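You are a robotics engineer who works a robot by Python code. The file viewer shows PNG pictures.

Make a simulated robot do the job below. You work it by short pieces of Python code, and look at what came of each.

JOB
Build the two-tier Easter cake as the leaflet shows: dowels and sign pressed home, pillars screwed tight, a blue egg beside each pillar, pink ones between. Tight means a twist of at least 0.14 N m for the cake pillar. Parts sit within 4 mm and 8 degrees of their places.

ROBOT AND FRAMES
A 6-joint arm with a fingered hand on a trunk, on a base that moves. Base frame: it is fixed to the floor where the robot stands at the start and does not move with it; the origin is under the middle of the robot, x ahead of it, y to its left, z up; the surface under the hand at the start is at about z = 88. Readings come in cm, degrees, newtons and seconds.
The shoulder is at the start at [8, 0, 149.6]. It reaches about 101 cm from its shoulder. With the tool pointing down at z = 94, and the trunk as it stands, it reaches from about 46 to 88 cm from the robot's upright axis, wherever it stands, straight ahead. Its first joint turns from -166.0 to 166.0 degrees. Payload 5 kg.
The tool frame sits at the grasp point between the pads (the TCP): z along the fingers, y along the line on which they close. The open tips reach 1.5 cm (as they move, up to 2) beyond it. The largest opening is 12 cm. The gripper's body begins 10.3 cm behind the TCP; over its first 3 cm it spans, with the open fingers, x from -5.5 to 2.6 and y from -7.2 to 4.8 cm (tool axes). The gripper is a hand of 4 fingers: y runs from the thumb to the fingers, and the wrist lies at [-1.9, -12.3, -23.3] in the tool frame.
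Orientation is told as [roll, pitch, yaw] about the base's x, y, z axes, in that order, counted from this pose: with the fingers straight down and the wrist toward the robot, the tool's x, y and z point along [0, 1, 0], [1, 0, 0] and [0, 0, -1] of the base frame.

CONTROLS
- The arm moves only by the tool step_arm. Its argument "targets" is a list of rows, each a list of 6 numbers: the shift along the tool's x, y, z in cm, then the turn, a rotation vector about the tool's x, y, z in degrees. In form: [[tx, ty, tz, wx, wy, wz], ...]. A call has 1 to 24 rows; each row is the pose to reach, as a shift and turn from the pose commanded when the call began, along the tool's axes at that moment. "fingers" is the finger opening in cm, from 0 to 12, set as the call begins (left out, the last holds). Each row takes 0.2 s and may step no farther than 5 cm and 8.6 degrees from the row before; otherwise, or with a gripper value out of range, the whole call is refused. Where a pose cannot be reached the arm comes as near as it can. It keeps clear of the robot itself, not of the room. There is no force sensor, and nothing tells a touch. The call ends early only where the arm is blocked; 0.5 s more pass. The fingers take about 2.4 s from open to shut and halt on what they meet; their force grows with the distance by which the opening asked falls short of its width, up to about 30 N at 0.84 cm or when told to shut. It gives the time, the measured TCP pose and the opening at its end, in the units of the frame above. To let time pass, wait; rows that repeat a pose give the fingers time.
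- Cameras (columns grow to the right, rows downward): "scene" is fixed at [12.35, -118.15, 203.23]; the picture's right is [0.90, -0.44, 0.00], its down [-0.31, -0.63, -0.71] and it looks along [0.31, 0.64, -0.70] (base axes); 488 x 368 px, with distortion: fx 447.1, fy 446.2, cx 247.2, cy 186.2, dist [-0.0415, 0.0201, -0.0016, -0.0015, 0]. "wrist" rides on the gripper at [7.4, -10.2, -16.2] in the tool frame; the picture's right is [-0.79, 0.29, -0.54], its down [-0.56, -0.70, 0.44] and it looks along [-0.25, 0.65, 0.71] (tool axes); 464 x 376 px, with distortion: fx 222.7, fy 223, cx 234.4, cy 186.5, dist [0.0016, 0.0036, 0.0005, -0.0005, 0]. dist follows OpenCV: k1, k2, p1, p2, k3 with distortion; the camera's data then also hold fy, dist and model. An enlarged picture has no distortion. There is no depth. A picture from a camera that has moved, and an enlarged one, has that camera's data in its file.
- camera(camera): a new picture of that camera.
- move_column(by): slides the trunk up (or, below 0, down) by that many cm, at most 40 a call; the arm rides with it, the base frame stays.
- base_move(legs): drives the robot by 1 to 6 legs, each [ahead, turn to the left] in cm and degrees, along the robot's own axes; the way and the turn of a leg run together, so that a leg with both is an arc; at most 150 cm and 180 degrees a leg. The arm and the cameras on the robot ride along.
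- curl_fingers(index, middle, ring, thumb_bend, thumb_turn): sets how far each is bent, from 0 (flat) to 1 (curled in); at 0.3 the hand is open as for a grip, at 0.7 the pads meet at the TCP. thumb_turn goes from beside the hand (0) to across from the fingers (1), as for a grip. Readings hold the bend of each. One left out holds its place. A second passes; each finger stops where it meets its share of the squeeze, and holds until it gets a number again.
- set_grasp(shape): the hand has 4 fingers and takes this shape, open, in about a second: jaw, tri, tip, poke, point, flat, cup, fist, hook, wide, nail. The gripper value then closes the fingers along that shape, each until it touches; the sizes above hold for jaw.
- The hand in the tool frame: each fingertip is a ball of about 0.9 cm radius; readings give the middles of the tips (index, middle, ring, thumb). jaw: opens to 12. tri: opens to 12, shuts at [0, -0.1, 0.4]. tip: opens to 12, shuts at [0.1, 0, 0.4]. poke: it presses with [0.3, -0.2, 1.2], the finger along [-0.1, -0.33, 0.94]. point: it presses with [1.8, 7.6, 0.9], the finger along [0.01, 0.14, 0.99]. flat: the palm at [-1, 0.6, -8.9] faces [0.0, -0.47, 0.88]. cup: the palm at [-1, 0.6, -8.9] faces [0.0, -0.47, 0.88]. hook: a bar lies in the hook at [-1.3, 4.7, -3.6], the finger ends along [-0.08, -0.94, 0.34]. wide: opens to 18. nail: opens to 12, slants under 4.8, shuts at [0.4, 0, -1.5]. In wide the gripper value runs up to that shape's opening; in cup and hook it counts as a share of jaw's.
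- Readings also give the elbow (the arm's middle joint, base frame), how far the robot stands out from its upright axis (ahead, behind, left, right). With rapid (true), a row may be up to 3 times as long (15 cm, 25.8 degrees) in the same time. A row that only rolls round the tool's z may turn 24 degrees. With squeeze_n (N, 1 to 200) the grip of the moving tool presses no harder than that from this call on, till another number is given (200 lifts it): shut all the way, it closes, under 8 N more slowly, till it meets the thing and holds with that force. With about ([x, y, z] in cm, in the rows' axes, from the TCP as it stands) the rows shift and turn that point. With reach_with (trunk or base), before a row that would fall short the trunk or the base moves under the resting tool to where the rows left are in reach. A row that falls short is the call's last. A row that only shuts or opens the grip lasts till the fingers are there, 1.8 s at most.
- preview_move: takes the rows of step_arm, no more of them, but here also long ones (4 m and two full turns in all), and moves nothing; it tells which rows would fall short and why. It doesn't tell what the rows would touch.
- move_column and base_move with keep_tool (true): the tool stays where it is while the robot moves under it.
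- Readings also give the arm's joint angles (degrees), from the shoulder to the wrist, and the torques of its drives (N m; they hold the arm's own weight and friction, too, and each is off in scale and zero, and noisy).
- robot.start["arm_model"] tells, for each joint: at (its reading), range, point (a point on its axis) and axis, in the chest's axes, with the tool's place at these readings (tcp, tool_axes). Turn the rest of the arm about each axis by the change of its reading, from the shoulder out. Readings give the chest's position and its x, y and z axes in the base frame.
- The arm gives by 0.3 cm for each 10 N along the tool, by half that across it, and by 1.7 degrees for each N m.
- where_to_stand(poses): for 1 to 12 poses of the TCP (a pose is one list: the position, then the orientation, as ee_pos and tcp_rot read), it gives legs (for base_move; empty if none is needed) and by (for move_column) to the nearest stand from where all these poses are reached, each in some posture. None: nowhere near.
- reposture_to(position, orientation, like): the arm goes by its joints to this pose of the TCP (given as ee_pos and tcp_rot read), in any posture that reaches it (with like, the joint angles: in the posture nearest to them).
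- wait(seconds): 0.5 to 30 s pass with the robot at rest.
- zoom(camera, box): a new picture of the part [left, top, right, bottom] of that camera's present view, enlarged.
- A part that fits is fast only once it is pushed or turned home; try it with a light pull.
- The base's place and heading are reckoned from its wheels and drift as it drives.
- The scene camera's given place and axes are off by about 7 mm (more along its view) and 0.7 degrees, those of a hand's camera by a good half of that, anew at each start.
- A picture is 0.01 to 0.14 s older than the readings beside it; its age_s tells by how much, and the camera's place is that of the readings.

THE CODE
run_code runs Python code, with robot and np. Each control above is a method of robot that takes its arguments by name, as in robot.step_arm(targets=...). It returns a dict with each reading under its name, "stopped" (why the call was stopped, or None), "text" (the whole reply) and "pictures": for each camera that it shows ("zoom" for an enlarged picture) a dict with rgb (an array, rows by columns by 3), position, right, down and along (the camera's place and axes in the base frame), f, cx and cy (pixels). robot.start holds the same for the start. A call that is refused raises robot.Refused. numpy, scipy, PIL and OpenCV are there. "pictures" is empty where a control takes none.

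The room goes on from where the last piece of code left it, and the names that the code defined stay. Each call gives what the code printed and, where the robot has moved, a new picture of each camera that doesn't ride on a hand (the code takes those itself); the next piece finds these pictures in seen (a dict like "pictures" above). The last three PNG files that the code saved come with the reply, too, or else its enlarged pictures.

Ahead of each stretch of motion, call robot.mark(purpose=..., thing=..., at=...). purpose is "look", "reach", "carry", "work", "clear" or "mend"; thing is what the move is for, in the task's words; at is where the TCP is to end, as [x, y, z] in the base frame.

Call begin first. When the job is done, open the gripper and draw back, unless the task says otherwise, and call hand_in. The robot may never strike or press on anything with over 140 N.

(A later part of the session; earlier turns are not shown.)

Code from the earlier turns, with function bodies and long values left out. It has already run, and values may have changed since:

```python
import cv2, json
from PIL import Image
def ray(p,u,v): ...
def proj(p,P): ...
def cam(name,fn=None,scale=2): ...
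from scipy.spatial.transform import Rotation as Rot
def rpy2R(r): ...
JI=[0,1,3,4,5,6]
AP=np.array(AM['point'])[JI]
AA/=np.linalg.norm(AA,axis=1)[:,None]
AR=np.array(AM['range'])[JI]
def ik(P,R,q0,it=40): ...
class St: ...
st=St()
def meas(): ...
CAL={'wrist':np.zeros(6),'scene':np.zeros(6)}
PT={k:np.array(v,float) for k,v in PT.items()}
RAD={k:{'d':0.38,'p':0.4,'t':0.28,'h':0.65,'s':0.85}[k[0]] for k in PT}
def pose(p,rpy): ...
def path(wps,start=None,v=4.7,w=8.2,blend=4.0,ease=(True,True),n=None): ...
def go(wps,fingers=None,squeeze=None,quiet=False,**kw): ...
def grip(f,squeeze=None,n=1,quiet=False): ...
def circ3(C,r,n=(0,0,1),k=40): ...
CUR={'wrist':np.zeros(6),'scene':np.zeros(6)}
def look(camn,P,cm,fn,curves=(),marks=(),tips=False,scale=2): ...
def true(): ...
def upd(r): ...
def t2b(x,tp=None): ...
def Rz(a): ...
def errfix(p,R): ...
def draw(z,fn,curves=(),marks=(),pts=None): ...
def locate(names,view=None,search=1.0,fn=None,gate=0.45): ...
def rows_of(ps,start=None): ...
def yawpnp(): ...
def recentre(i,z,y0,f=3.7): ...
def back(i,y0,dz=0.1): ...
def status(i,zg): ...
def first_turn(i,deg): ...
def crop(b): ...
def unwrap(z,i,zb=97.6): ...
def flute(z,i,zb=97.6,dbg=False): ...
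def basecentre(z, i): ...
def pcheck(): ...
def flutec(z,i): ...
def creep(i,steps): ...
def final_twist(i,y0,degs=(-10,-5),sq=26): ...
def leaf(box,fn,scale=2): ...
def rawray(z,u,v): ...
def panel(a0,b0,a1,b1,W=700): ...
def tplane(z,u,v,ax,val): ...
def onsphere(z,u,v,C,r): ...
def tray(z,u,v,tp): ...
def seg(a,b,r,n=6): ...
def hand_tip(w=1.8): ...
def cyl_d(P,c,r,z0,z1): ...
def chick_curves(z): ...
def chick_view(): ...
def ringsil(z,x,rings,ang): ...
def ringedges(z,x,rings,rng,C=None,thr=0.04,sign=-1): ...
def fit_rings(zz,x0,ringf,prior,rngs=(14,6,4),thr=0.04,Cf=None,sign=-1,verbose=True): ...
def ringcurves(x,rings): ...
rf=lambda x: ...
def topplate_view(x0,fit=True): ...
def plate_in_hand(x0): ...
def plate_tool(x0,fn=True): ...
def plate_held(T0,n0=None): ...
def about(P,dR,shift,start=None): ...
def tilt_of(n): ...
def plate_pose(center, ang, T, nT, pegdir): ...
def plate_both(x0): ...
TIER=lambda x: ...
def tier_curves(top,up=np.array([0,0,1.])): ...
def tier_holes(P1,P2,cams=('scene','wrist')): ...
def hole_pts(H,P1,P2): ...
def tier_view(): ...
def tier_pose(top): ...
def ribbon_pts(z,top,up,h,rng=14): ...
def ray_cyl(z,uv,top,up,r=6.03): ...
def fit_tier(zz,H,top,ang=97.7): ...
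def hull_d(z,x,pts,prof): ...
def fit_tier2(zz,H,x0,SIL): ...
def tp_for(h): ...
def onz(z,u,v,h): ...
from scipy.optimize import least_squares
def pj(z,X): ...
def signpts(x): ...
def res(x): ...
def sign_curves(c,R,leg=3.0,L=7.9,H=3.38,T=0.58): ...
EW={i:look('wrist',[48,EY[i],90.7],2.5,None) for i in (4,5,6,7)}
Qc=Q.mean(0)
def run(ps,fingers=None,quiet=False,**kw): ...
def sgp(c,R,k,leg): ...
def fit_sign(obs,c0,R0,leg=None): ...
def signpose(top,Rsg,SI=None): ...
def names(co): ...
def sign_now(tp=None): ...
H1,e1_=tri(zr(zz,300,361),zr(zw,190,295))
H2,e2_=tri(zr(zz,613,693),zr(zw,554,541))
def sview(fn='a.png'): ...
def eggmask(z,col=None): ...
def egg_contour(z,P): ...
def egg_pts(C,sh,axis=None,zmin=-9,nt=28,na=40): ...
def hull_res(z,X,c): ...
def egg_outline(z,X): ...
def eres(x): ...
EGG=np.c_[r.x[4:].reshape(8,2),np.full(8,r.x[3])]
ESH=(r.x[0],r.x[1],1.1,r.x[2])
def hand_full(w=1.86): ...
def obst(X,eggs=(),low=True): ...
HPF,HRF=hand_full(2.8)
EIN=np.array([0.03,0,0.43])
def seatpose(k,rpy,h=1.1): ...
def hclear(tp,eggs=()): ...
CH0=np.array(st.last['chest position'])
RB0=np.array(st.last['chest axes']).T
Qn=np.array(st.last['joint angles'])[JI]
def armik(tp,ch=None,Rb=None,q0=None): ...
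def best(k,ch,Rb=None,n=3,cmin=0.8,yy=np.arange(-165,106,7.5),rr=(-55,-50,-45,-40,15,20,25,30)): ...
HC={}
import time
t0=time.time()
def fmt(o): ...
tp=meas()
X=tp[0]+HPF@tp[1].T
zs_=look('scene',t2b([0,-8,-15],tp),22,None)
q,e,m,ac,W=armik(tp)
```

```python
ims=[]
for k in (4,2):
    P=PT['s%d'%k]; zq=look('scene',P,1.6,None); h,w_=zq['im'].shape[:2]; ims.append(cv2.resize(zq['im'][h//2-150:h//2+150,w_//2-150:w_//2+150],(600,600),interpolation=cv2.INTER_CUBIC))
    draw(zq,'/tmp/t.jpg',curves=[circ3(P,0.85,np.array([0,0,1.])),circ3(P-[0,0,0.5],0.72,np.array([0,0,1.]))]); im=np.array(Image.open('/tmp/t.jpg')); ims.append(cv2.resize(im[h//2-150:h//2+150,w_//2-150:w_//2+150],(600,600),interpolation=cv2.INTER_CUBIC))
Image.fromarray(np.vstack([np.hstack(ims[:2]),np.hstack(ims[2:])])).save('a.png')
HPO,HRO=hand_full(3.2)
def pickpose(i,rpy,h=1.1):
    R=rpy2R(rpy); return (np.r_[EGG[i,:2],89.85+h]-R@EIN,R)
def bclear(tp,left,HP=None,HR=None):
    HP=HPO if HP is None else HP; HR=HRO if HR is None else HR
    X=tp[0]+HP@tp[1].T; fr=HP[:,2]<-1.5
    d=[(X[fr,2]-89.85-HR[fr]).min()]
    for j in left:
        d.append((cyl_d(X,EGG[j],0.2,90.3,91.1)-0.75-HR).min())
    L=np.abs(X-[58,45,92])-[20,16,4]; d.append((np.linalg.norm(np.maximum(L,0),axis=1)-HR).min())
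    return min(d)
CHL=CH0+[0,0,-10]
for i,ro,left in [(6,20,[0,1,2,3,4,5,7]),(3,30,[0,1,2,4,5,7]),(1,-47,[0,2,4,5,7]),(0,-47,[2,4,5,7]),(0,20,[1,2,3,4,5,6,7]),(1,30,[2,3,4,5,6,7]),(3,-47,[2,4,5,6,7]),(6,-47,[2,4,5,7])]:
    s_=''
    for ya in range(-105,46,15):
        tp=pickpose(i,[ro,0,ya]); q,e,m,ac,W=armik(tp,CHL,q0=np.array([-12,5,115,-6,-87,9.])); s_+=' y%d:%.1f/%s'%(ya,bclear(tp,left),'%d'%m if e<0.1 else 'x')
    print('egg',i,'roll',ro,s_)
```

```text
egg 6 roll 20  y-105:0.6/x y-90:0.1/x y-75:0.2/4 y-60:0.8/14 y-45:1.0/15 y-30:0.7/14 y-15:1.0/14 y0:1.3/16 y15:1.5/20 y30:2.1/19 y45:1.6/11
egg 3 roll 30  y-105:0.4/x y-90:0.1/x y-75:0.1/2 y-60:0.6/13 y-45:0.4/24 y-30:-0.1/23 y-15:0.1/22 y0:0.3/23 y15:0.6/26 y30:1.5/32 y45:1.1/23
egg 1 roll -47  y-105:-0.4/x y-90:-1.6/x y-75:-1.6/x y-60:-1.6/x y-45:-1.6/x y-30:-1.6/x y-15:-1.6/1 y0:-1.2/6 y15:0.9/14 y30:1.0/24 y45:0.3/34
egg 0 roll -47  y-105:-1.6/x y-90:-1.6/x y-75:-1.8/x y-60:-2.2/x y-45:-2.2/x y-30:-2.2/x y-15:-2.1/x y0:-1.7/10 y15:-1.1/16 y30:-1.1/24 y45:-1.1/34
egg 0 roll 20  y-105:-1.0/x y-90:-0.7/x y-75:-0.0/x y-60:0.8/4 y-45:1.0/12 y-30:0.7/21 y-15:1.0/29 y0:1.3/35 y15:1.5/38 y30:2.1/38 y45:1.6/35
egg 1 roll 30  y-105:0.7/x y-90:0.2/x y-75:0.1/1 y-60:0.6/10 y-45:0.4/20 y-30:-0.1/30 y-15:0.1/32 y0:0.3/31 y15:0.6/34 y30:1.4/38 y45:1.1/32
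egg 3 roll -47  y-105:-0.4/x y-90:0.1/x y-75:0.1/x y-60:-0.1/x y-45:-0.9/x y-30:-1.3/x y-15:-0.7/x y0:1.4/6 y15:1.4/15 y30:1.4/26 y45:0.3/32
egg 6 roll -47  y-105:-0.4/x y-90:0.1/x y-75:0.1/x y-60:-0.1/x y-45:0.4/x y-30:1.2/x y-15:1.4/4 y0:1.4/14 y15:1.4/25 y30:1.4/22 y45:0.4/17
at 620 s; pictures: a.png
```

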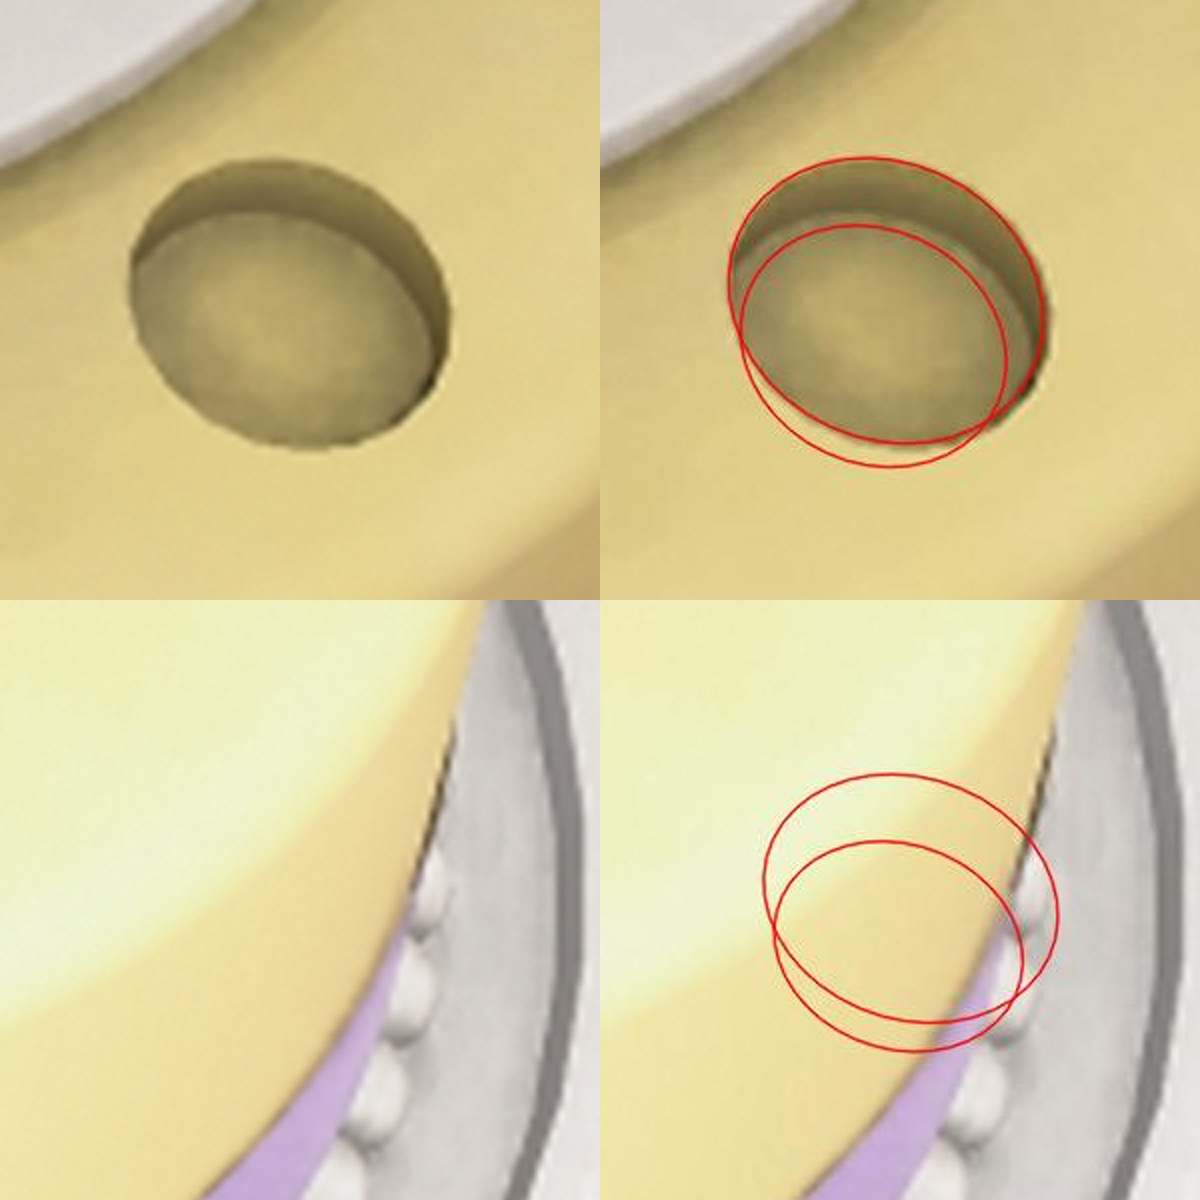

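```python
prevb=None
for l in st.log:
    b_=np.array(l[4])
    if prevb is None or np.abs(b_-prevb).max()>1: print(l[4],l[0],l[1],l[2]); prevb=b_
for by,hd,dz in [(-46,0,0),(-50,0,0),(-50,0,3)]:
    print('base y',by,'heading',hd,'dz',dz)
    for k in range(8):
        o=best(k,np.array([CH0[0],by,CH0[2]+dz]),Rz(hd),n=2); print('  s%d'%k,fmt(o), o[0][-1] if o else '')
for by in (-20.8,-48):
  print('base',by)
  for i,ro,left in ([(0,20,[1,2,3,4,5,6,7]),(1,20,[2,3,4,5,6,7]),(3,-47,[1,2,4,5,6,7]),(1,-47,[2,3,4,5,6,7])] if by>-30 else [(3,-47,[2,4,5,6,7]),(6,-47,[2,4,5,7]),(6,20,[2,4,5,7]),(2,20,[4,5,7]),(4,20,[5,7]),(5,20,[7]),(7,-47,[2,4,5]),(5,-47,[2,4])]):
    s_=''
    for ya in range(-75,76,15):
        tp=pickpose(i,[ro,0,ya]); q,e,m,ac,W=armik(tp,np.array([CH0[0],by,CH0[2]]),q0=np.array([-22,5,105,-6,-87,9.])); s_+=' y%d:%.1f/%s'%(ya,bclear(tp,left),'%d'%m if e<0.1 else 'x')
    print('egg',i,'roll',ro,s_)
```

```text
[0.65, -20.79, -0.6] [52.21, -69.92, 104.71] [0.0, 0.0, -34.7] [0.24, -20.67, 149.61]
base y -46 heading 0 dz 0
  s0 r-50 y22 c1.5 m30 a14 | r-50 y30 c1.5 m28 a14 [  2. -11. 117. -23. -51. -38.]
  s1 r-50 y-30 c1.4 m26 a14 | r-45 y-30 c1.4 m26 a13 [ -8.  21.  79. -58. -89.  15.]
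  s2 r-50 y-60 c1.5 m20 a6 | r-55 y-52 c1.2 m21 a6 [  1.  50.  26. -56. -95.  46.]
  s3 r20 y45 c1.6 m22 a5 | r15 y52 c1.7 m19 a5 [ 38.  55.  24.  39. -93. -79.]
  s4 r20 y0 c1.8 m26 a9 | r25 y-7 c1.8 m28 a10 [ 46.  25.  80.  39. -89. -35.]
  s5 r15 y-37 c1.7 m36 a10 | r20 y-45 c1.6 m35 a10 [ 43.   4. 111.  16. -79.   2.]
  s6 r15 y-82 c1.7 m25 a10 | r20 y-90 c1.8 m25 a10 [ 20.  -5. 122. -26. -86.  62.]
  s7 r-50 y60 c1.4 m27 a15 | r-45 y60 c1.4 m27 a14 [  40.  -14.  120.   48.  -70. -120.]
base y -50 heading 0 dz 0
  s0 r-50 y22 c1.5 m30 a14 | r-50 y30 c1.5 m28 a14 [ -5. -11. 117. -30. -54. -29.]
  s1 r-50 y-22 c1.4 m28 a14 | r-45 y-22 c1.4 m28 a13 [-12.  18.  83. -58. -87.  12.]
  s2 r-50 y-60 c1.5 m17 a6 | r-55 y-52 c1.2 m18 a6 [ -3.  51.  25. -55. -98.  48.]
  s3 r25 y45 c1.6 m19 a6 | r30 y37 c1.4 m20 a7 [ 35.  54.  26.  41. -96. -74.]
  s4 r20 y0 c1.8 m26 a9 | r25 y-7 c1.8 m28 a10 [ 43.  21.  87.  38. -89. -31.]
  s5 r15 y-37 c1.7 m32 a10 | r20 y-45 c1.6 m31 a10 [ 38.   1. 115.  13. -78.   6.]
  s6 r30 y-105 c1.5 m26 a11 | r25 y-97 c1.8 m25 a11 [  5. -10. 121. -41. -89. 102.]
  s7 r-50 y67 c1.4 m26 a14 | r-50 y60 c1.4 m24 a15 [  38.  -15.  121.   50.  -74. -123.]
base y -50 heading 0 dz 3
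  s0 r-50 y22 c1.5 m34 a14 | r-50 y30 c1.5 m33 a14 [ -5. -12. 113. -32. -50. -26.]
  s1 r-50 y-30 c1.4 m25 a14 | r-45 y-30 c1.4 m26 a13 [-12.  22.  72. -59. -90.  22.]
  s2 r-50 y-52 c1.2 m22 a8 | r-45 y-60 c1.3 m20 a7 [ -4.  44.  33. -57. -93.  44.]
  s3 r20 y45 c1.6 m22 a6 | r25 y37 c1.4 m24 a7 [ 35.  48.  34.  40. -93. -75.]
  s4 r15 y7 c1.7 m27 a9 | r20 y0 c1.8 m29 a10 [ 42.  21.  83.  36. -88. -41.]
  s5 r15 y-37 c1.7 m36 a10 | r20 y-45 c1.6 m35 a10 [ 38.  -1. 111.  13. -74.   5.]
  s6 r15 y-82 c1.7 m28 a10 | r20 y-90 c1.8 m28 a10 [ 13.  -8. 119. -30. -84.  71.]
  s7 r-50 y60 c1.4 m29 a15 | r-45 y52 c1.4 m27 a14 [  33.  -18.  118.   47.  -61. -120.]
base -20.8
egg 0 roll 20  y-75:-0.0/11 y-60:0.8/16 y-45:1.0/24 y-30:0.7/33 y-15:1.0/43 y0:1.3/50 y15:1.5/53 y30:2.1/54 y45:1.6/50 y60:0.9/43 y75:0.4/36
egg 1 roll 20  y-75:0.2/8 y-60:0.8/15 y-45:1.0/24 y-30:0.7/34 y-15:1.0/43 y0:1.3/46 y15:1.5/47 y30:2.1/50 y45:1.6/46 y60:0.9/39 y75:0.6/31
egg 3 roll -47  y-75:0.1/x y-60:-0.1/x y-45:-0.9/x y-30:-1.3/3 y-15:-0.7/8 y0:1.4/15 y15:1.4/24 y30:1.4/36 y45:0.3/47 y60:-0.4/42 y75:-0.4/38
egg 1 roll -47  y-75:-1.6/x y-60:-1.6/x y-45:-1.6/x y-30:-1.6/x y-15:-1.6/x y0:-1.2/18 y15:0.9/24 y30:1.0/33 y45:1.4/44 y60:1.4/55 y75:1.1/49
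base -48
egg 3 roll -47  y-75:0.1/x y-60:-0.1/x y-45:-0.9/x y-30:-1.3/x y-15:-0.7/x y0:1.4/x y15:1.4/x y30:1.4/x y45:0.3/35 y60:-0.4/55 y75:-0.4/67
egg 6 roll -47  y-75:0.1/x y-60:-0.1/x y-45:0.4/x y-30:1.2/x y-15:1.4/x y0:1.4/19 y15:1.4/24 y30:1.4/33 y45:0.4/45 y60:-0.4/55 y75:-0.4/50
egg 6 roll 20  y-75:0.2/8 y-60:0.8/15 y-45:1.0/24 y-30:0.7/34 y-15:1.0/43 y0:1.3/47 y15:1.5/47 y30:2.1/50 y45:1.6/46 y60:0.9/39 y75:0.6/32
egg 2 roll 20  y-75:2.1/x y-60:2.1/x y-45:2.1/x y-30:2.1/39 y-15:2.1/48 y0:2.1/56 y15:2.1/62 y30:2.1/61 y45:2.1/55 y60:2.1/45 y75:2.1/21
egg 4 roll 20  y-75:0.2/20 y-60:0.8/20 y-45:1.0/26 y-30:0.7/34 y-15:1.0/43 y0:1.3/51 y15:1.5/56 y30:2.1/57 y45:1.6/54 y60:0.9/48 y75:0.6/42
egg 5 roll 20  y-75:2.1/11 y-60:2.1/17 y-45:2.1/24 y-30:2.1/34 y-15:2.1/43 y0:2.1/50 y15:2.1/53 y30:2.1/54 y45:2.1/50 y60:2.1/43 y75:2.1/37
egg 7 roll -47  y-75:1.4/x y-60:1.4/x y-45:1.4/x y-30:1.4/x y-15:1.4/11 y0:1.4/15 y15:1.4/24 y30:1.4/34 y45:1.4/46 y60:1.4/48 y75:1.4/43
egg 5 roll -47  y-75:0.1/x y-60:-0.1/x y-45:0.4/x y-30:1.2/x y-15:1.4/x y0:1.4/x y15:1.4/27 y30:1.4/34 y45:0.3/44 y60:-0.4/56 y75:-0.4/57
at 620 s; pictures: none, as the robot has not moved
```

```python
robot.mark(purpose='clear',thing='sign',at=[57.1,-66,120])
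pa=(st.cmd[0]+[0,0,-0.3],st.cmd[1])
run([pa],quiet=True); grip(3.0,14,quiet=True)
go([(pa[0]+[0,0.3,2.2],pa[1]),(pa[0]+[-0.1,1.5,4.3],pa[1])],v=2.5,blend=1)
zz=look('scene',Qc+[0,0,0],9,'a.png',marks=[H1,H2],tips=True)
```

```text
check rows 2 err 0.00 margin 7 elbow z 124 maxdq 3 q [  52.   47.   83.   35. -108.  -48.]
t 622.5 pos [57.01, -65.21, 120.06] rot [-0.9, 0.1, 12.5] w 3.08 | err [ 0.37  0.03 -0.29] [-0.1   0.22  0.17]
   tips [[1.09, 2.36, 0.51], [-1.22, 2.47, 0.53], [-3.34, -0.75, -6.55], [0.06, -2.51, 0.3]] q [52.1, 47.1, 0.0, 82.6, 34.5, -107.8, -48.2] tau [-0.73, 28.03, 1.79, 6.76, 1.17, 0.59, 0.34]
at 622 s; pictures: scene, a.png
```

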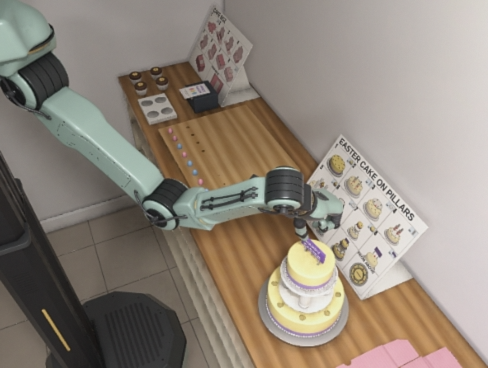

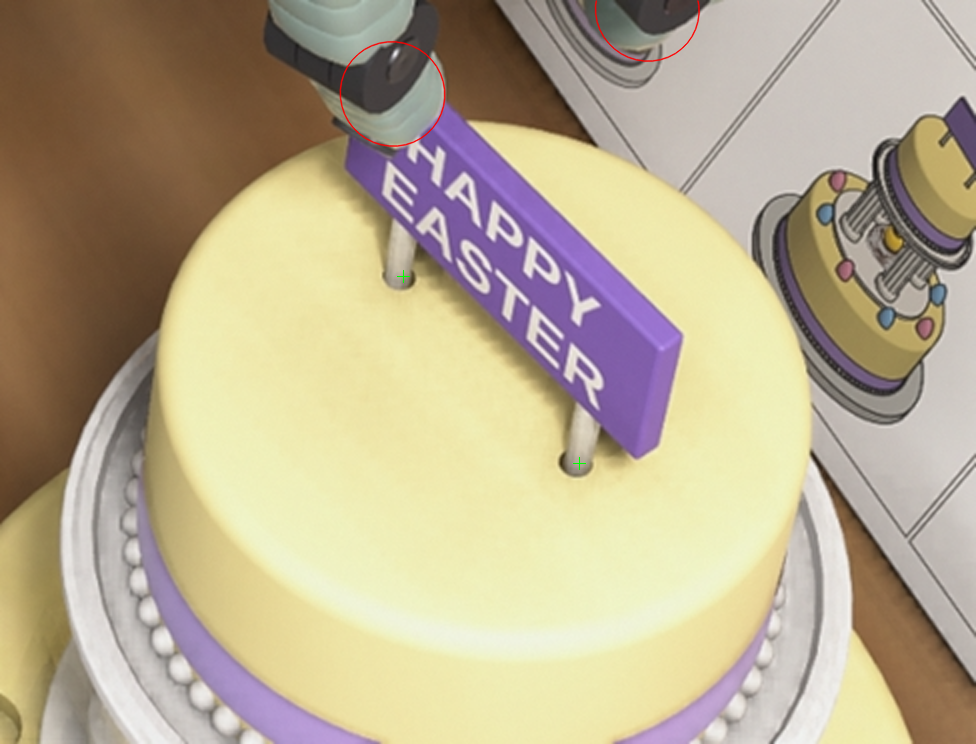

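```python
LEFT=list(range(8)); PLACED={}
def lerpp(a,b,t): return (a[0]+(b[0]-a[0])*t, a[1]@Rot.from_rotvec(Rot.from_matrix(a[1].T@b[1]).as_rotvec()*t).as_matrix())
def sweep2(ps,start=None,w=3.2,skip=None,holding=False,q0=None,ch=None,verbose=True):
    HP,HR=hand_full(w); fr=HP[:,2]<-1.5; prev=start or st.cmd; eggs=list(PLACED.values()); left=[j for j in LEFT if j!=skip]
    ch=np.array(st.last['chest position']) if ch is None else ch; Rb=np.array(st.last['chest axes']).T
    q=np.array(st.last['joint angles'])[JI] if q0 is None else q0; out=[]
    for n,tp in enumerate(ps):
        c=99; cb=99
        for t in (0.34,0.67,1):
            a=lerpp(prev,tp,t); X=a[0]+HP@a[1].T
            c=min(c,(obst(X[fr],eggs)-HR[fr]).min(),(obst(X[~fr],eggs,low=False)-HR[~fr]).min())
            if holding:
                E=t2b(EIN,a)[None]; c=min(c,obst(E,eggs,low=False)[0]-1.0)
            if a[0][1]>-32: cb=min(cb,bclear(a,left,HP,HR))
        q2,e,m,ac,W=armik(tp,ch,Rb,q); out.append((c,cb,e,m,ac,np.abs(q2-q).max(),W[2][2])); q=q2; prev=tp
    o=np.array(out)
    if verbose: print('rows',len(ps),'cake %.1f@%d board %.1f@%d ikerr %.2f margin %.0f@%d arm %.1f maxdq %.0f elbow z %.0f'%(o[:,0].min(),o[:,0].argmin(),o[:,1].min(),o[:,1].argmin(),o[:,2].max(),o[:,3].min(),o[:,3].argmin(),o[:,4].min(),o[:,5].max(),o[:,6].min()),'q',q.round(0))
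    return o,q
def up(tp,d): return (tp[0]+np.array(d,float),tp[1])
def prev_ok(ps):
    k=max(1,int(np.ceil(len(ps)/24))); sub=ps[k-1::k] if k>1 else ps
    if sub[-1] is not ps[-1]: sub=sub[:23]+[ps[-1]]
    t=robot.preview_move(targets=rows_of(sub))['text']; print(t.split('\n')[0][:400]); return t.startswith('every row')
pk=pickpose(0,[20,0,-40])
ps=path([pose([56.5,-57,119.5],[0,-4,9]),pose([55,-42,110],[3,-6,0]),pose([52,-10,101],[12,-3,-15]),up(pk,[1,-4,5]),up(pk,[0,0,2.6])],blend=[3,6,8,2.5])
o,q=sweep2(ps,w=10,skip=0); print(o[:,3].round(0)); o,q=sweep2(ps,skip=0); prev_ok(ps)
```

```text
rows 22 cake 4.7@21 board 1.1@21 ikerr 0.00 margin 6@1 arm 18.8 maxdq 11 elbow z 109 q [-62.  17.  85. -40. -91. 104.]
[ 6.  6.  7.  9. 12. 16. 19. 20. 18. 16. 16. 16. 18. 20. 23. 26. 29. 26.
 24. 23. 24. 24.]
rows 22 cake 2.2@0 board 2.8@20 ikerr 0.00 margin 6@1 arm 18.8 maxdq 11 elbow z 109 q [-62.  17.  85. -40. -91. 104.]
every row is in reach
at 622 s; pictures: scene
```

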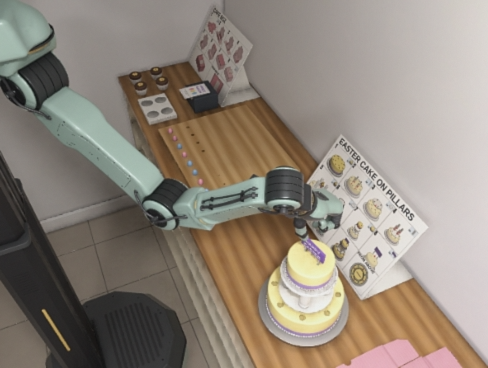

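```python
robot.mark(purpose='reach',thing='pink egg',at=pk[0].round(1).tolist())
upd(robot.set_grasp(shape='tip'))
OB=np.array([0.1,0.1,0.0])
ps=path([pose([56.3,-57,119.5],[0,-4,9]),pose([55,-42,110],[3,-6,0]),pose([52,-10,101],[12,-3,-15]),up(pk,[1,-4,5]),up(pk,np.array([0,0,2.6])-OB)],blend=[3,6,8,2.5])
run(ps+[ps[-1]],fingers=3.0,squeeze_n=6)
def egg_fit_board(i,fn=None):
    z=look('wrist',EGG[i],3.2,None); c=egg_contour(z,EGG[i]+[0,0,0.5])
    f=lambda x:hull_res(z,egg_pts(np.r_[x,EGG[i,2]],ESH,zmin=-0.48),c)
    r=least_squares(f,EGG[i,:2],loss='cauchy',f_scale=0.02,x_scale=0.1); E=np.r_[r.x,EGG[i,2]]
    print('egg',i,'seen',E.round(2),'diff',(E-EGG[i]).round(2),'inliers',(np.abs(r.fun)<0.04).sum())
    if fn: draw(z,fn,curves=[egg_outline(z,egg_pts(E,ESH,zmin=-0.48))]+[circ3(t2b(t,true()),0.9,t2b(t,true())-z['position']) for t in np.array(st.last['fingertips'])[[0,3]]],pts=c)
    return E
E=egg_fit_board(0,'a.png'); w=cam('wrist','b.png')
```

```text
t 628.4 pos [47.8, 22.67, 93.7] rot [19.9, 0.1, -40.2] w 2.94 | err [-0.    0.16 -0.24] [-0.01  0.14 -0.2 ]
   tips [[0.12, 2.38, 0.47], [-1.12, -0.42, -5.61], [-3.34, -0.75, -6.55], [0.04, -2.54, 0.25]] q [-62.1, 17.4, 0.0, 84.4, -40.0, -90.7, 103.8] tau [-0.48, 17.97, 2.2, 8.23, -1.02, 0.52, 0.14]
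egg 0 seen [47.9  22.81 90.33] diff [-0.11  0.07  0.  ] inliers 16
at 628 s; pictures: scene, a.png, b.png
```

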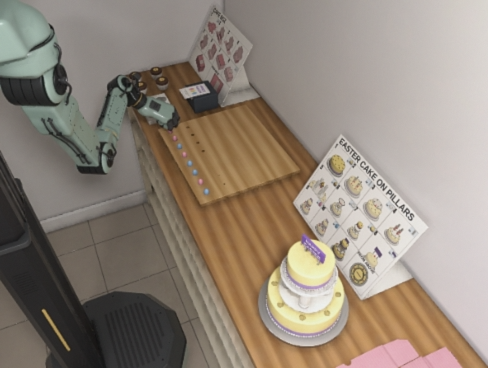

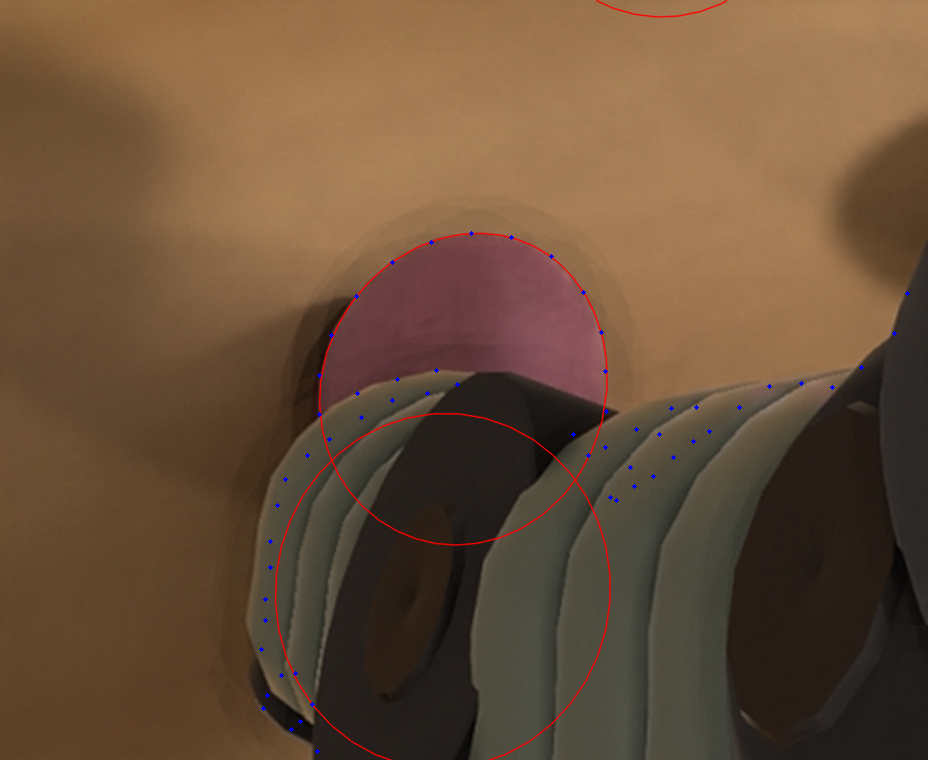

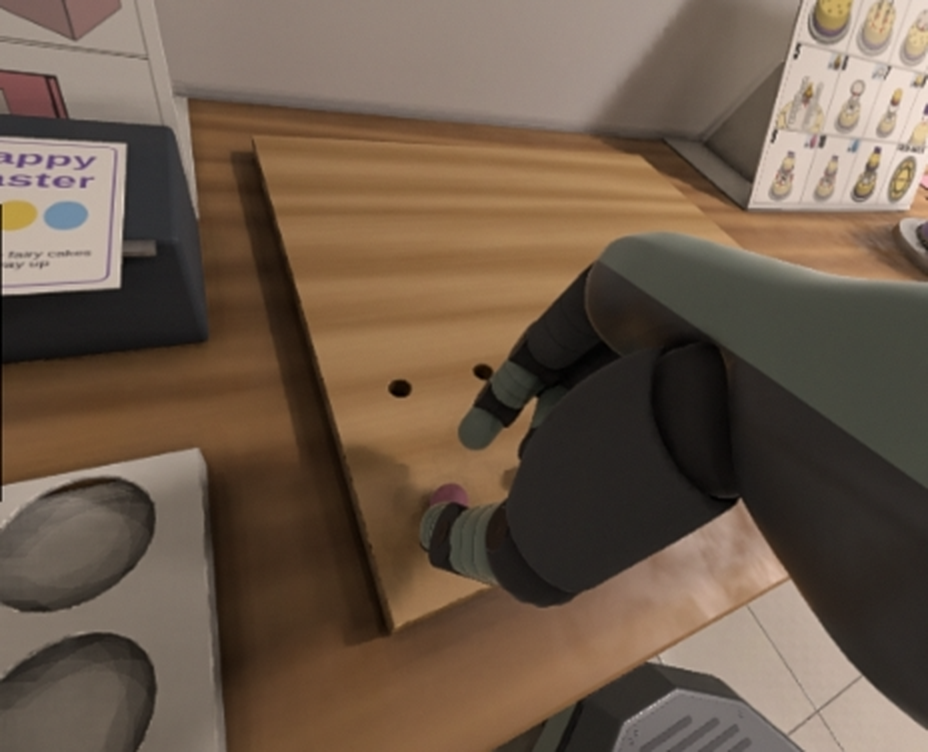

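```python
COL=['p','p','b','p','b','b','p','b']
def colmap(z,col):
    im=cv2.GaussianBlur(z['rgb'],(0,0),0.9).astype(np.float32); s_=im.sum(2)+15
    return (im[...,0]+im[...,2]-2*im[...,1])/s_ if col=='p' else (im[...,2]-im[...,0])/s_
def egg_edges(z,X,col,rng=0.45,n=72):
    m=colmap(z,col); U=proj(z,X); H=U[cv2.convexHull(U.astype(np.float32),returnPoints=False)[:,0]]; c=H.mean(0)
    k=z['f']/((X.mean(0)-z['position'])@z['along']); aH=np.arctan2(*(H-c).T[::-1]); o=np.argsort(aH); out=[]
    lo=0.10 if col=='p' else 0.045
    for a in np.linspace(-np.pi,np.pi,n,endpoint=False):
        r0=np.interp(a,aH[o],np.linalg.norm(H-c,axis=1)[o],period=2*np.pi); t=np.arange(max(1,r0-rng*k),r0+rng*k,0.25)
        P=c+np.outer(t,[np.cos(a),np.sin(a)])
        if P.min()<1 or P[:,0].max()>m.shape[1]-2 or P[:,1].max()>m.shape[0]-2: continue
        v=cv2.remap(m,P[:,0].astype(np.float32)[None],P[:,1].astype(np.float32)[None],cv2.INTER_LINEAR)[0]
        d=int(max(2.5,0.04*k)/0.25); g=v[:-2*d]-v[2*d:]; g=np.where(v[:-2*d]>lo,g,0); j=g.argmax()
        if g[j]<0.08: continue
        s_=v[j:j+2*d+1]; th=(s_[0]+s_[-1])/2; jj=np.argmax(s_<th); out.append(np.r_[P[j+jj],s_[-1]])
    return np.array(out).reshape(-1,3)
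def drop_occl(z,c,marg=0.25):
    tp=true(); F=np.array(st.last['fingertips']); th=F[3]; keep=np.ones(len(c),bool)
    S=[th,th+[0,-0.45,-0.9],th+[0,-0.9,-1.8],th+[0,-1.3,-2.6]]
    if z['position'][2]>160: S+=[F[0],F[0]+[0.1,0.55,-0.7],F[0]+[0.15,1.1,-1.4],F[0]+[0.25,1.8,-2.6]]
    Ec=t2b(EIN,tp)
    for s_ in S:
        C=t2b(s_,tp)
        if np.linalg.norm(C-z['position'])>np.linalg.norm(Ec-z['position'])+0.5: continue
        for n_,u in enumerate(c):
            o,d=ray(z,u[0],u[1])
            if np.linalg.norm(np.cross(C-o,d))<0.95+marg: keep[n_]=False
    return c[keep]
def tipcirc(z): return [circ3(t2b(t,true()),0.9,t2b(t,true())-z['position']) for t in np.array(st.last['fingertips'])[[0,3]]]
def egg_fit_board(i,fn=None,E0=None):
    E=EGG[i].copy() if E0 is None else E0.copy(); z=look('wrist',E,3.0,None)
    for rng in (0.55,0.25):
        c=drop_occl(z,egg_edges(z,egg_pts(E,ESH,zmin=-0.48),COL[i],rng))[:,:2]
        r=least_squares(lambda x:hull_res(z,egg_pts(np.r_[x,E[2]],ESH,zmin=-0.48),c),E[:2],loss='cauchy',f_scale=0.02,x_scale=0.1); E=np.r_[r.x,E[2]]
    print('egg',i,'seen',E.round(2),'diff',(E-EGG[i]).round(2),'inliers',(np.abs(r.fun)<0.04).sum(),'/',len(c))
    if fn: draw(z,fn,curves=[egg_outline(z,egg_pts(E,ESH,zmin=-0.48))]+tipcirc(z),pts=c)
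    return E
EIN=np.array([0.07,-0.08,0.38])
E=egg_fit_board(0)
def grasp_target(E,R,h=1.1): return (np.r_[E[:2],89.85+h]-R@EIN,R)
def centring(E):
    F=np.array(st.last['fingertips']); tp=true(); a=t2b(F[0],tp); b=t2b(F[3],tp); u=(a-b)*[1,1,0]; u/=np.linalg.norm(u); d=(a+b)/2-E
    print('pinch middle - egg: along %.2f across %.2f; balls over board %.2f %.2f'%(d@u,d@np.cross([0,0,1],u),a[2]-89.85,b[2]-89.85)); return d
RPK=rpy2R([20,-3,-40]); tg=errfix(*grasp_target(E,RPK))
run(path([tg],v=1.6)+[tg])
E=egg_fit_board(0,'a.png',E); d=centring(E)
```

```text
egg 0 seen [47.9  22.82 90.33] diff [-0.11  0.08  0.  ] inliers 38 / 39
t 629.3 pos [48.03, 22.6, 91.44] rot [20.1, -3.0, -39.9] w 2.95 | err [ 0.2   0.13 -0.09] [ 0.06  0.08 -0.09]
   tips [[0.12, 2.38, 0.47], [-1.12, -0.42, -5.61], [-3.34, -0.75, -6.55], [0.11, -2.53, 0.25]] q [-63.2, 17.4, 0.0, 79.3, -43.2, -87.3, 107.1] tau [-0.01, 17.64, 1.72, 6.43, -0.91, 0.1, 0.17]
egg 0 seen [48.   22.85 90.33] diff [-0.01  0.1   0.  ] inliers 46 / 54
pinch middle - egg: along 0.12 across 0.06; balls over board 1.31 1.26
at 629 s; pictures: scene, a.png
```

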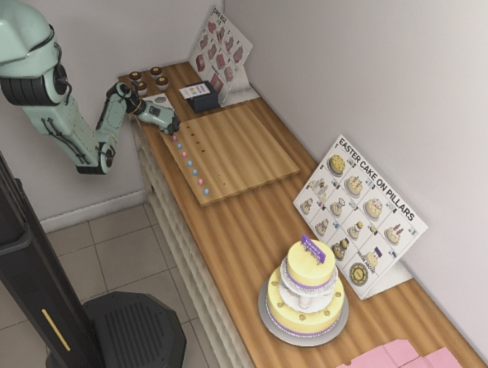

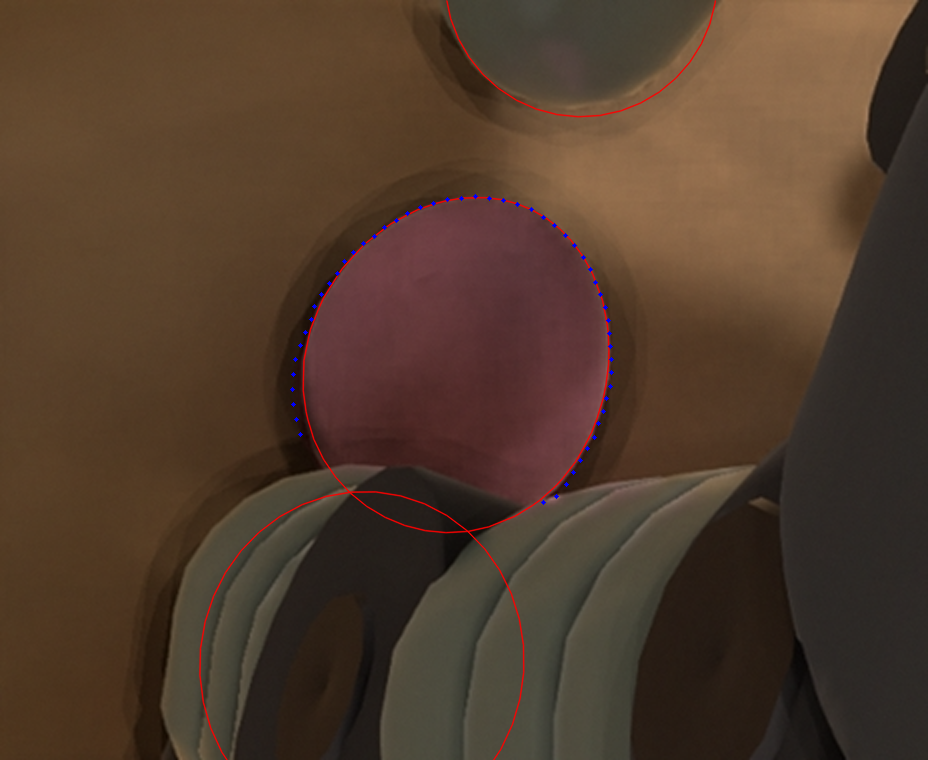

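```python
tg=up(st.cmd,[-d[0]*0.9,-d[1]*0.9,-0.17]); run([tg],quiet=True)
grip(0.8,6,n=3)
E1=egg_fit_board(0,'a.png',E); d=centring(E1)
zz=look('scene',E,3,'b.png',tips=True)
```

```text
t 631.7 pos [47.82, 22.67, 91.49] rot [20.2, -3.0, -39.8] w 1.2 | err [0.11 0.17 0.13] [0.14 0.01 0.01]
   tips [[0.19, 1.32, 0.55], [-1.14, -0.46, -6.73], [-3.28, -0.69, -7.6], [0.08, -1.65, 0.28]] q [-63.3, 17.3, 0.0, 79.3, -43.1, -87.3, 107.2] tau [0.24, 16.65, 2.27, 7.09, -0.98, -0.14, 0.02]
egg 0 seen [47.76 22.95 90.33] diff [-0.25  0.21  0.  ] inliers 33 / 33
pinch middle - egg: along 0.08 across 0.09; balls over board 1.26 1.32
at 632 s; pictures: scene, a.png, b.png
```

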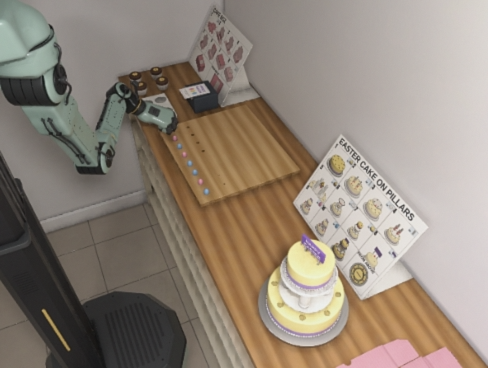

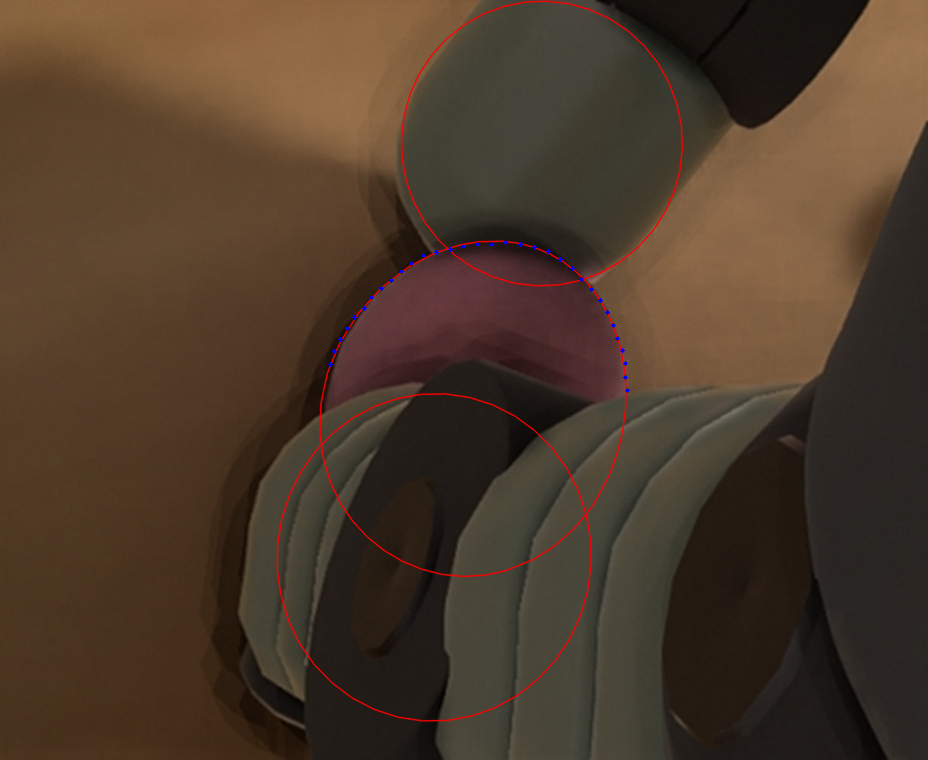

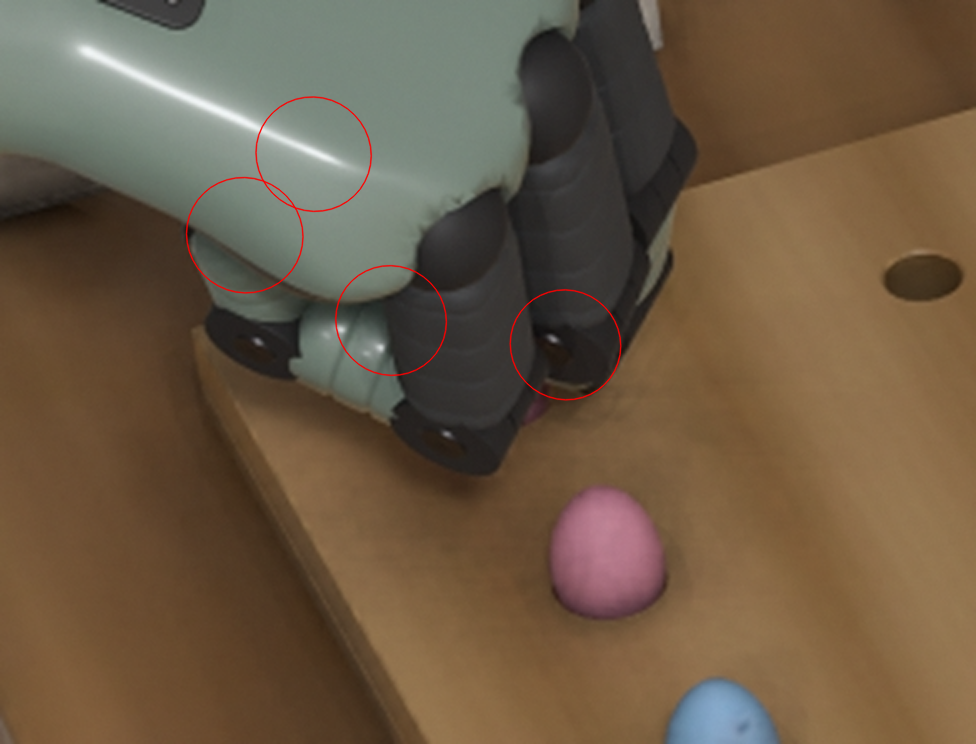

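```python
print({k:PT[k].round(2) for k in ('e1','e2','e3','e4')},{k:RAD[k] for k in ('e1','e2')})
ob=locate(['e1','e2','e3'],fn='b.png')
z=look('wrist',E,3.0,None)
c=drop_occl(z,egg_edges(z,egg_pts(E1,ESH,zmin=-0.48),'p',0.25),0.1)[:,:2]
def tilted(x,E): 
    ax_=np.array([np.sin(np.radians(x[0])),np.sin(np.radians(x[1])),1.0]); ax_/=np.linalg.norm(ax_)
    return egg_pts(E+[0,0,-0.15]+0.15*ax_,ESH,axis=ax_)
r=least_squares(lambda x:hull_res(z,tilted(x,EGG[0]),c),[0,0.],loss='cauchy',f_scale=0.02,x_scale=5); print(r.x,np.abs(r.fun).mean())
draw(z,'a.png',curves=[egg_outline(z,tilted(r.x,EGG[0])),egg_outline(z,tilted([0,0],EGG[0]))],pts=c)
```

```text
{'e1': array([55.49, 22.89, 89.85]), 'e2': array([55.54, 17.39, 89.85]), 'e3': array([55.59, 11.88, 89.85]), 'e4': array([55.64,  6.38, 89.85])} {'e1': 0.62, 'e2': 0.62}
pnp [-0.   -0.17 -0.07  0.07  0.01 -0.  ] {'e1': 0.4, 'e2': 0.4}
true-meas [ 0.06  0.   -0.07] true-cmd [0.18 0.17 0.06] [ 0.19  0.15 -0.01]
[-4.18799424 11.73371923] 0.019752895399357734
at 632 s; pictures: b.png, a.png
```

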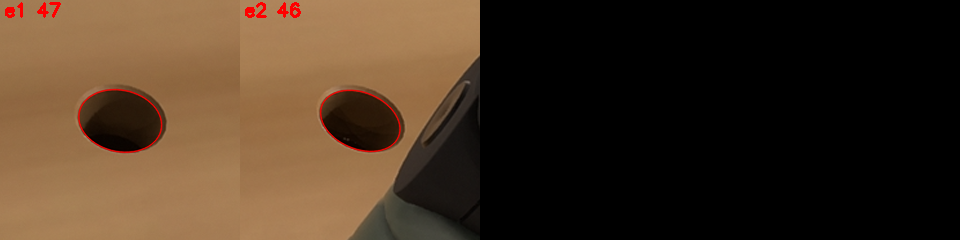

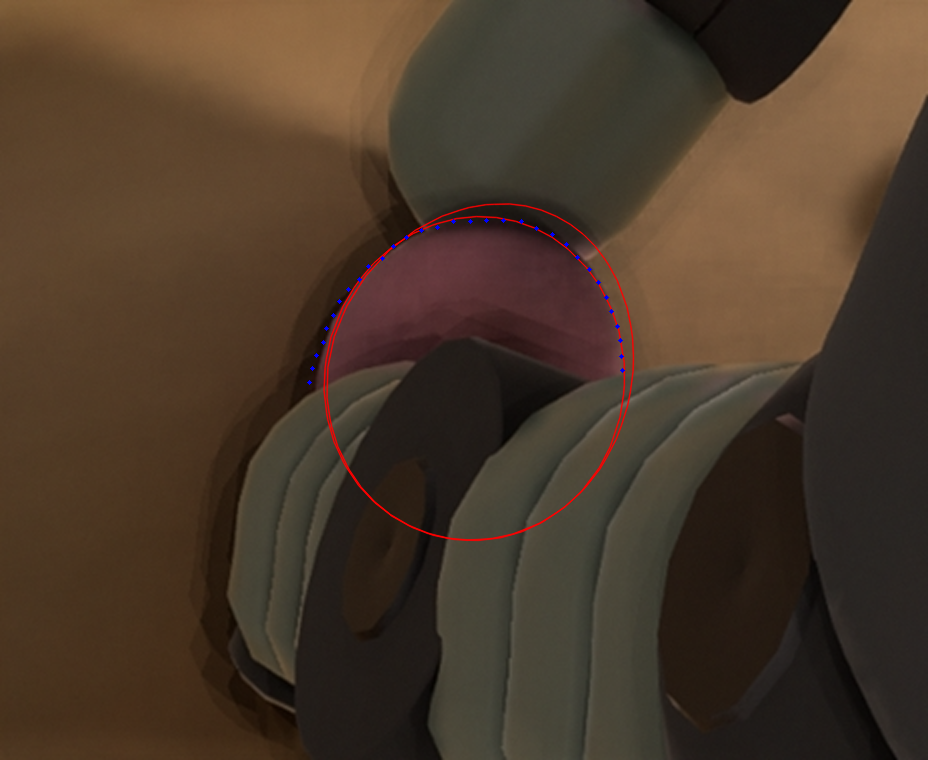

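```python
def avglook(camn,P,cm,n=8):
    z=look(camn,P,cm,None); c=CAL[camn]+CUR[camn]; acc=z['rgb'].astype(np.float32)
    for _ in range(n-1):
        z2=look(camn,P,cm,None); acc+=z2['rgb']
    z['avg']=acc/n; return z
def enhance(a):
    g=np.log(a.sum(2)+3); hp=cv2.GaussianBlur(g,(0,0),1.5)-cv2.GaussianBlur(g,(0,0),9); return np.clip(128+hp*2500,0,255).astype(np.uint8)
z=avglook('wrist',EGG[0]+[0,0,0.6],1.6,12)
a=cv2.resize(enhance(z['avg']),None,fx=2,fy=2,interpolation=cv2.INTER_CUBIC); a=np.dstack([a]*3)
u=pj(z,EGG[0]+[0,0,ESH[1]])[0]; cv2.circle(a,(int(u[0]),int(u[1])),14,(255,0,0),1); print(u)
b=cv2.resize(np.clip(z['avg']*1.8,0,255).astype(np.uint8),None,fx=2,fy=2,interpolation=cv2.INTER_CUBIC)
Image.fromarray(a).save('a.png'); Image.fromarray(b).save('b.png')
a=cv2.resize(enhance(EW[6]['rgb'].astype(np.float32)),None,fx=2,fy=2,interpolation=cv2.INTER_CUBIC); a=np.dstack([a]*3); u=pj(EW[6],EGG[6]+[0,0,ESH[1]])[0]; cv2.circle(a,(int(u[0]),int(u[1])),14,(255,0,0),1); Image.fromarray(a).save('c.png')
```

```text
[526.46385784 262.30366566]
at 632 s; pictures: a.png, b.png, c.png
```

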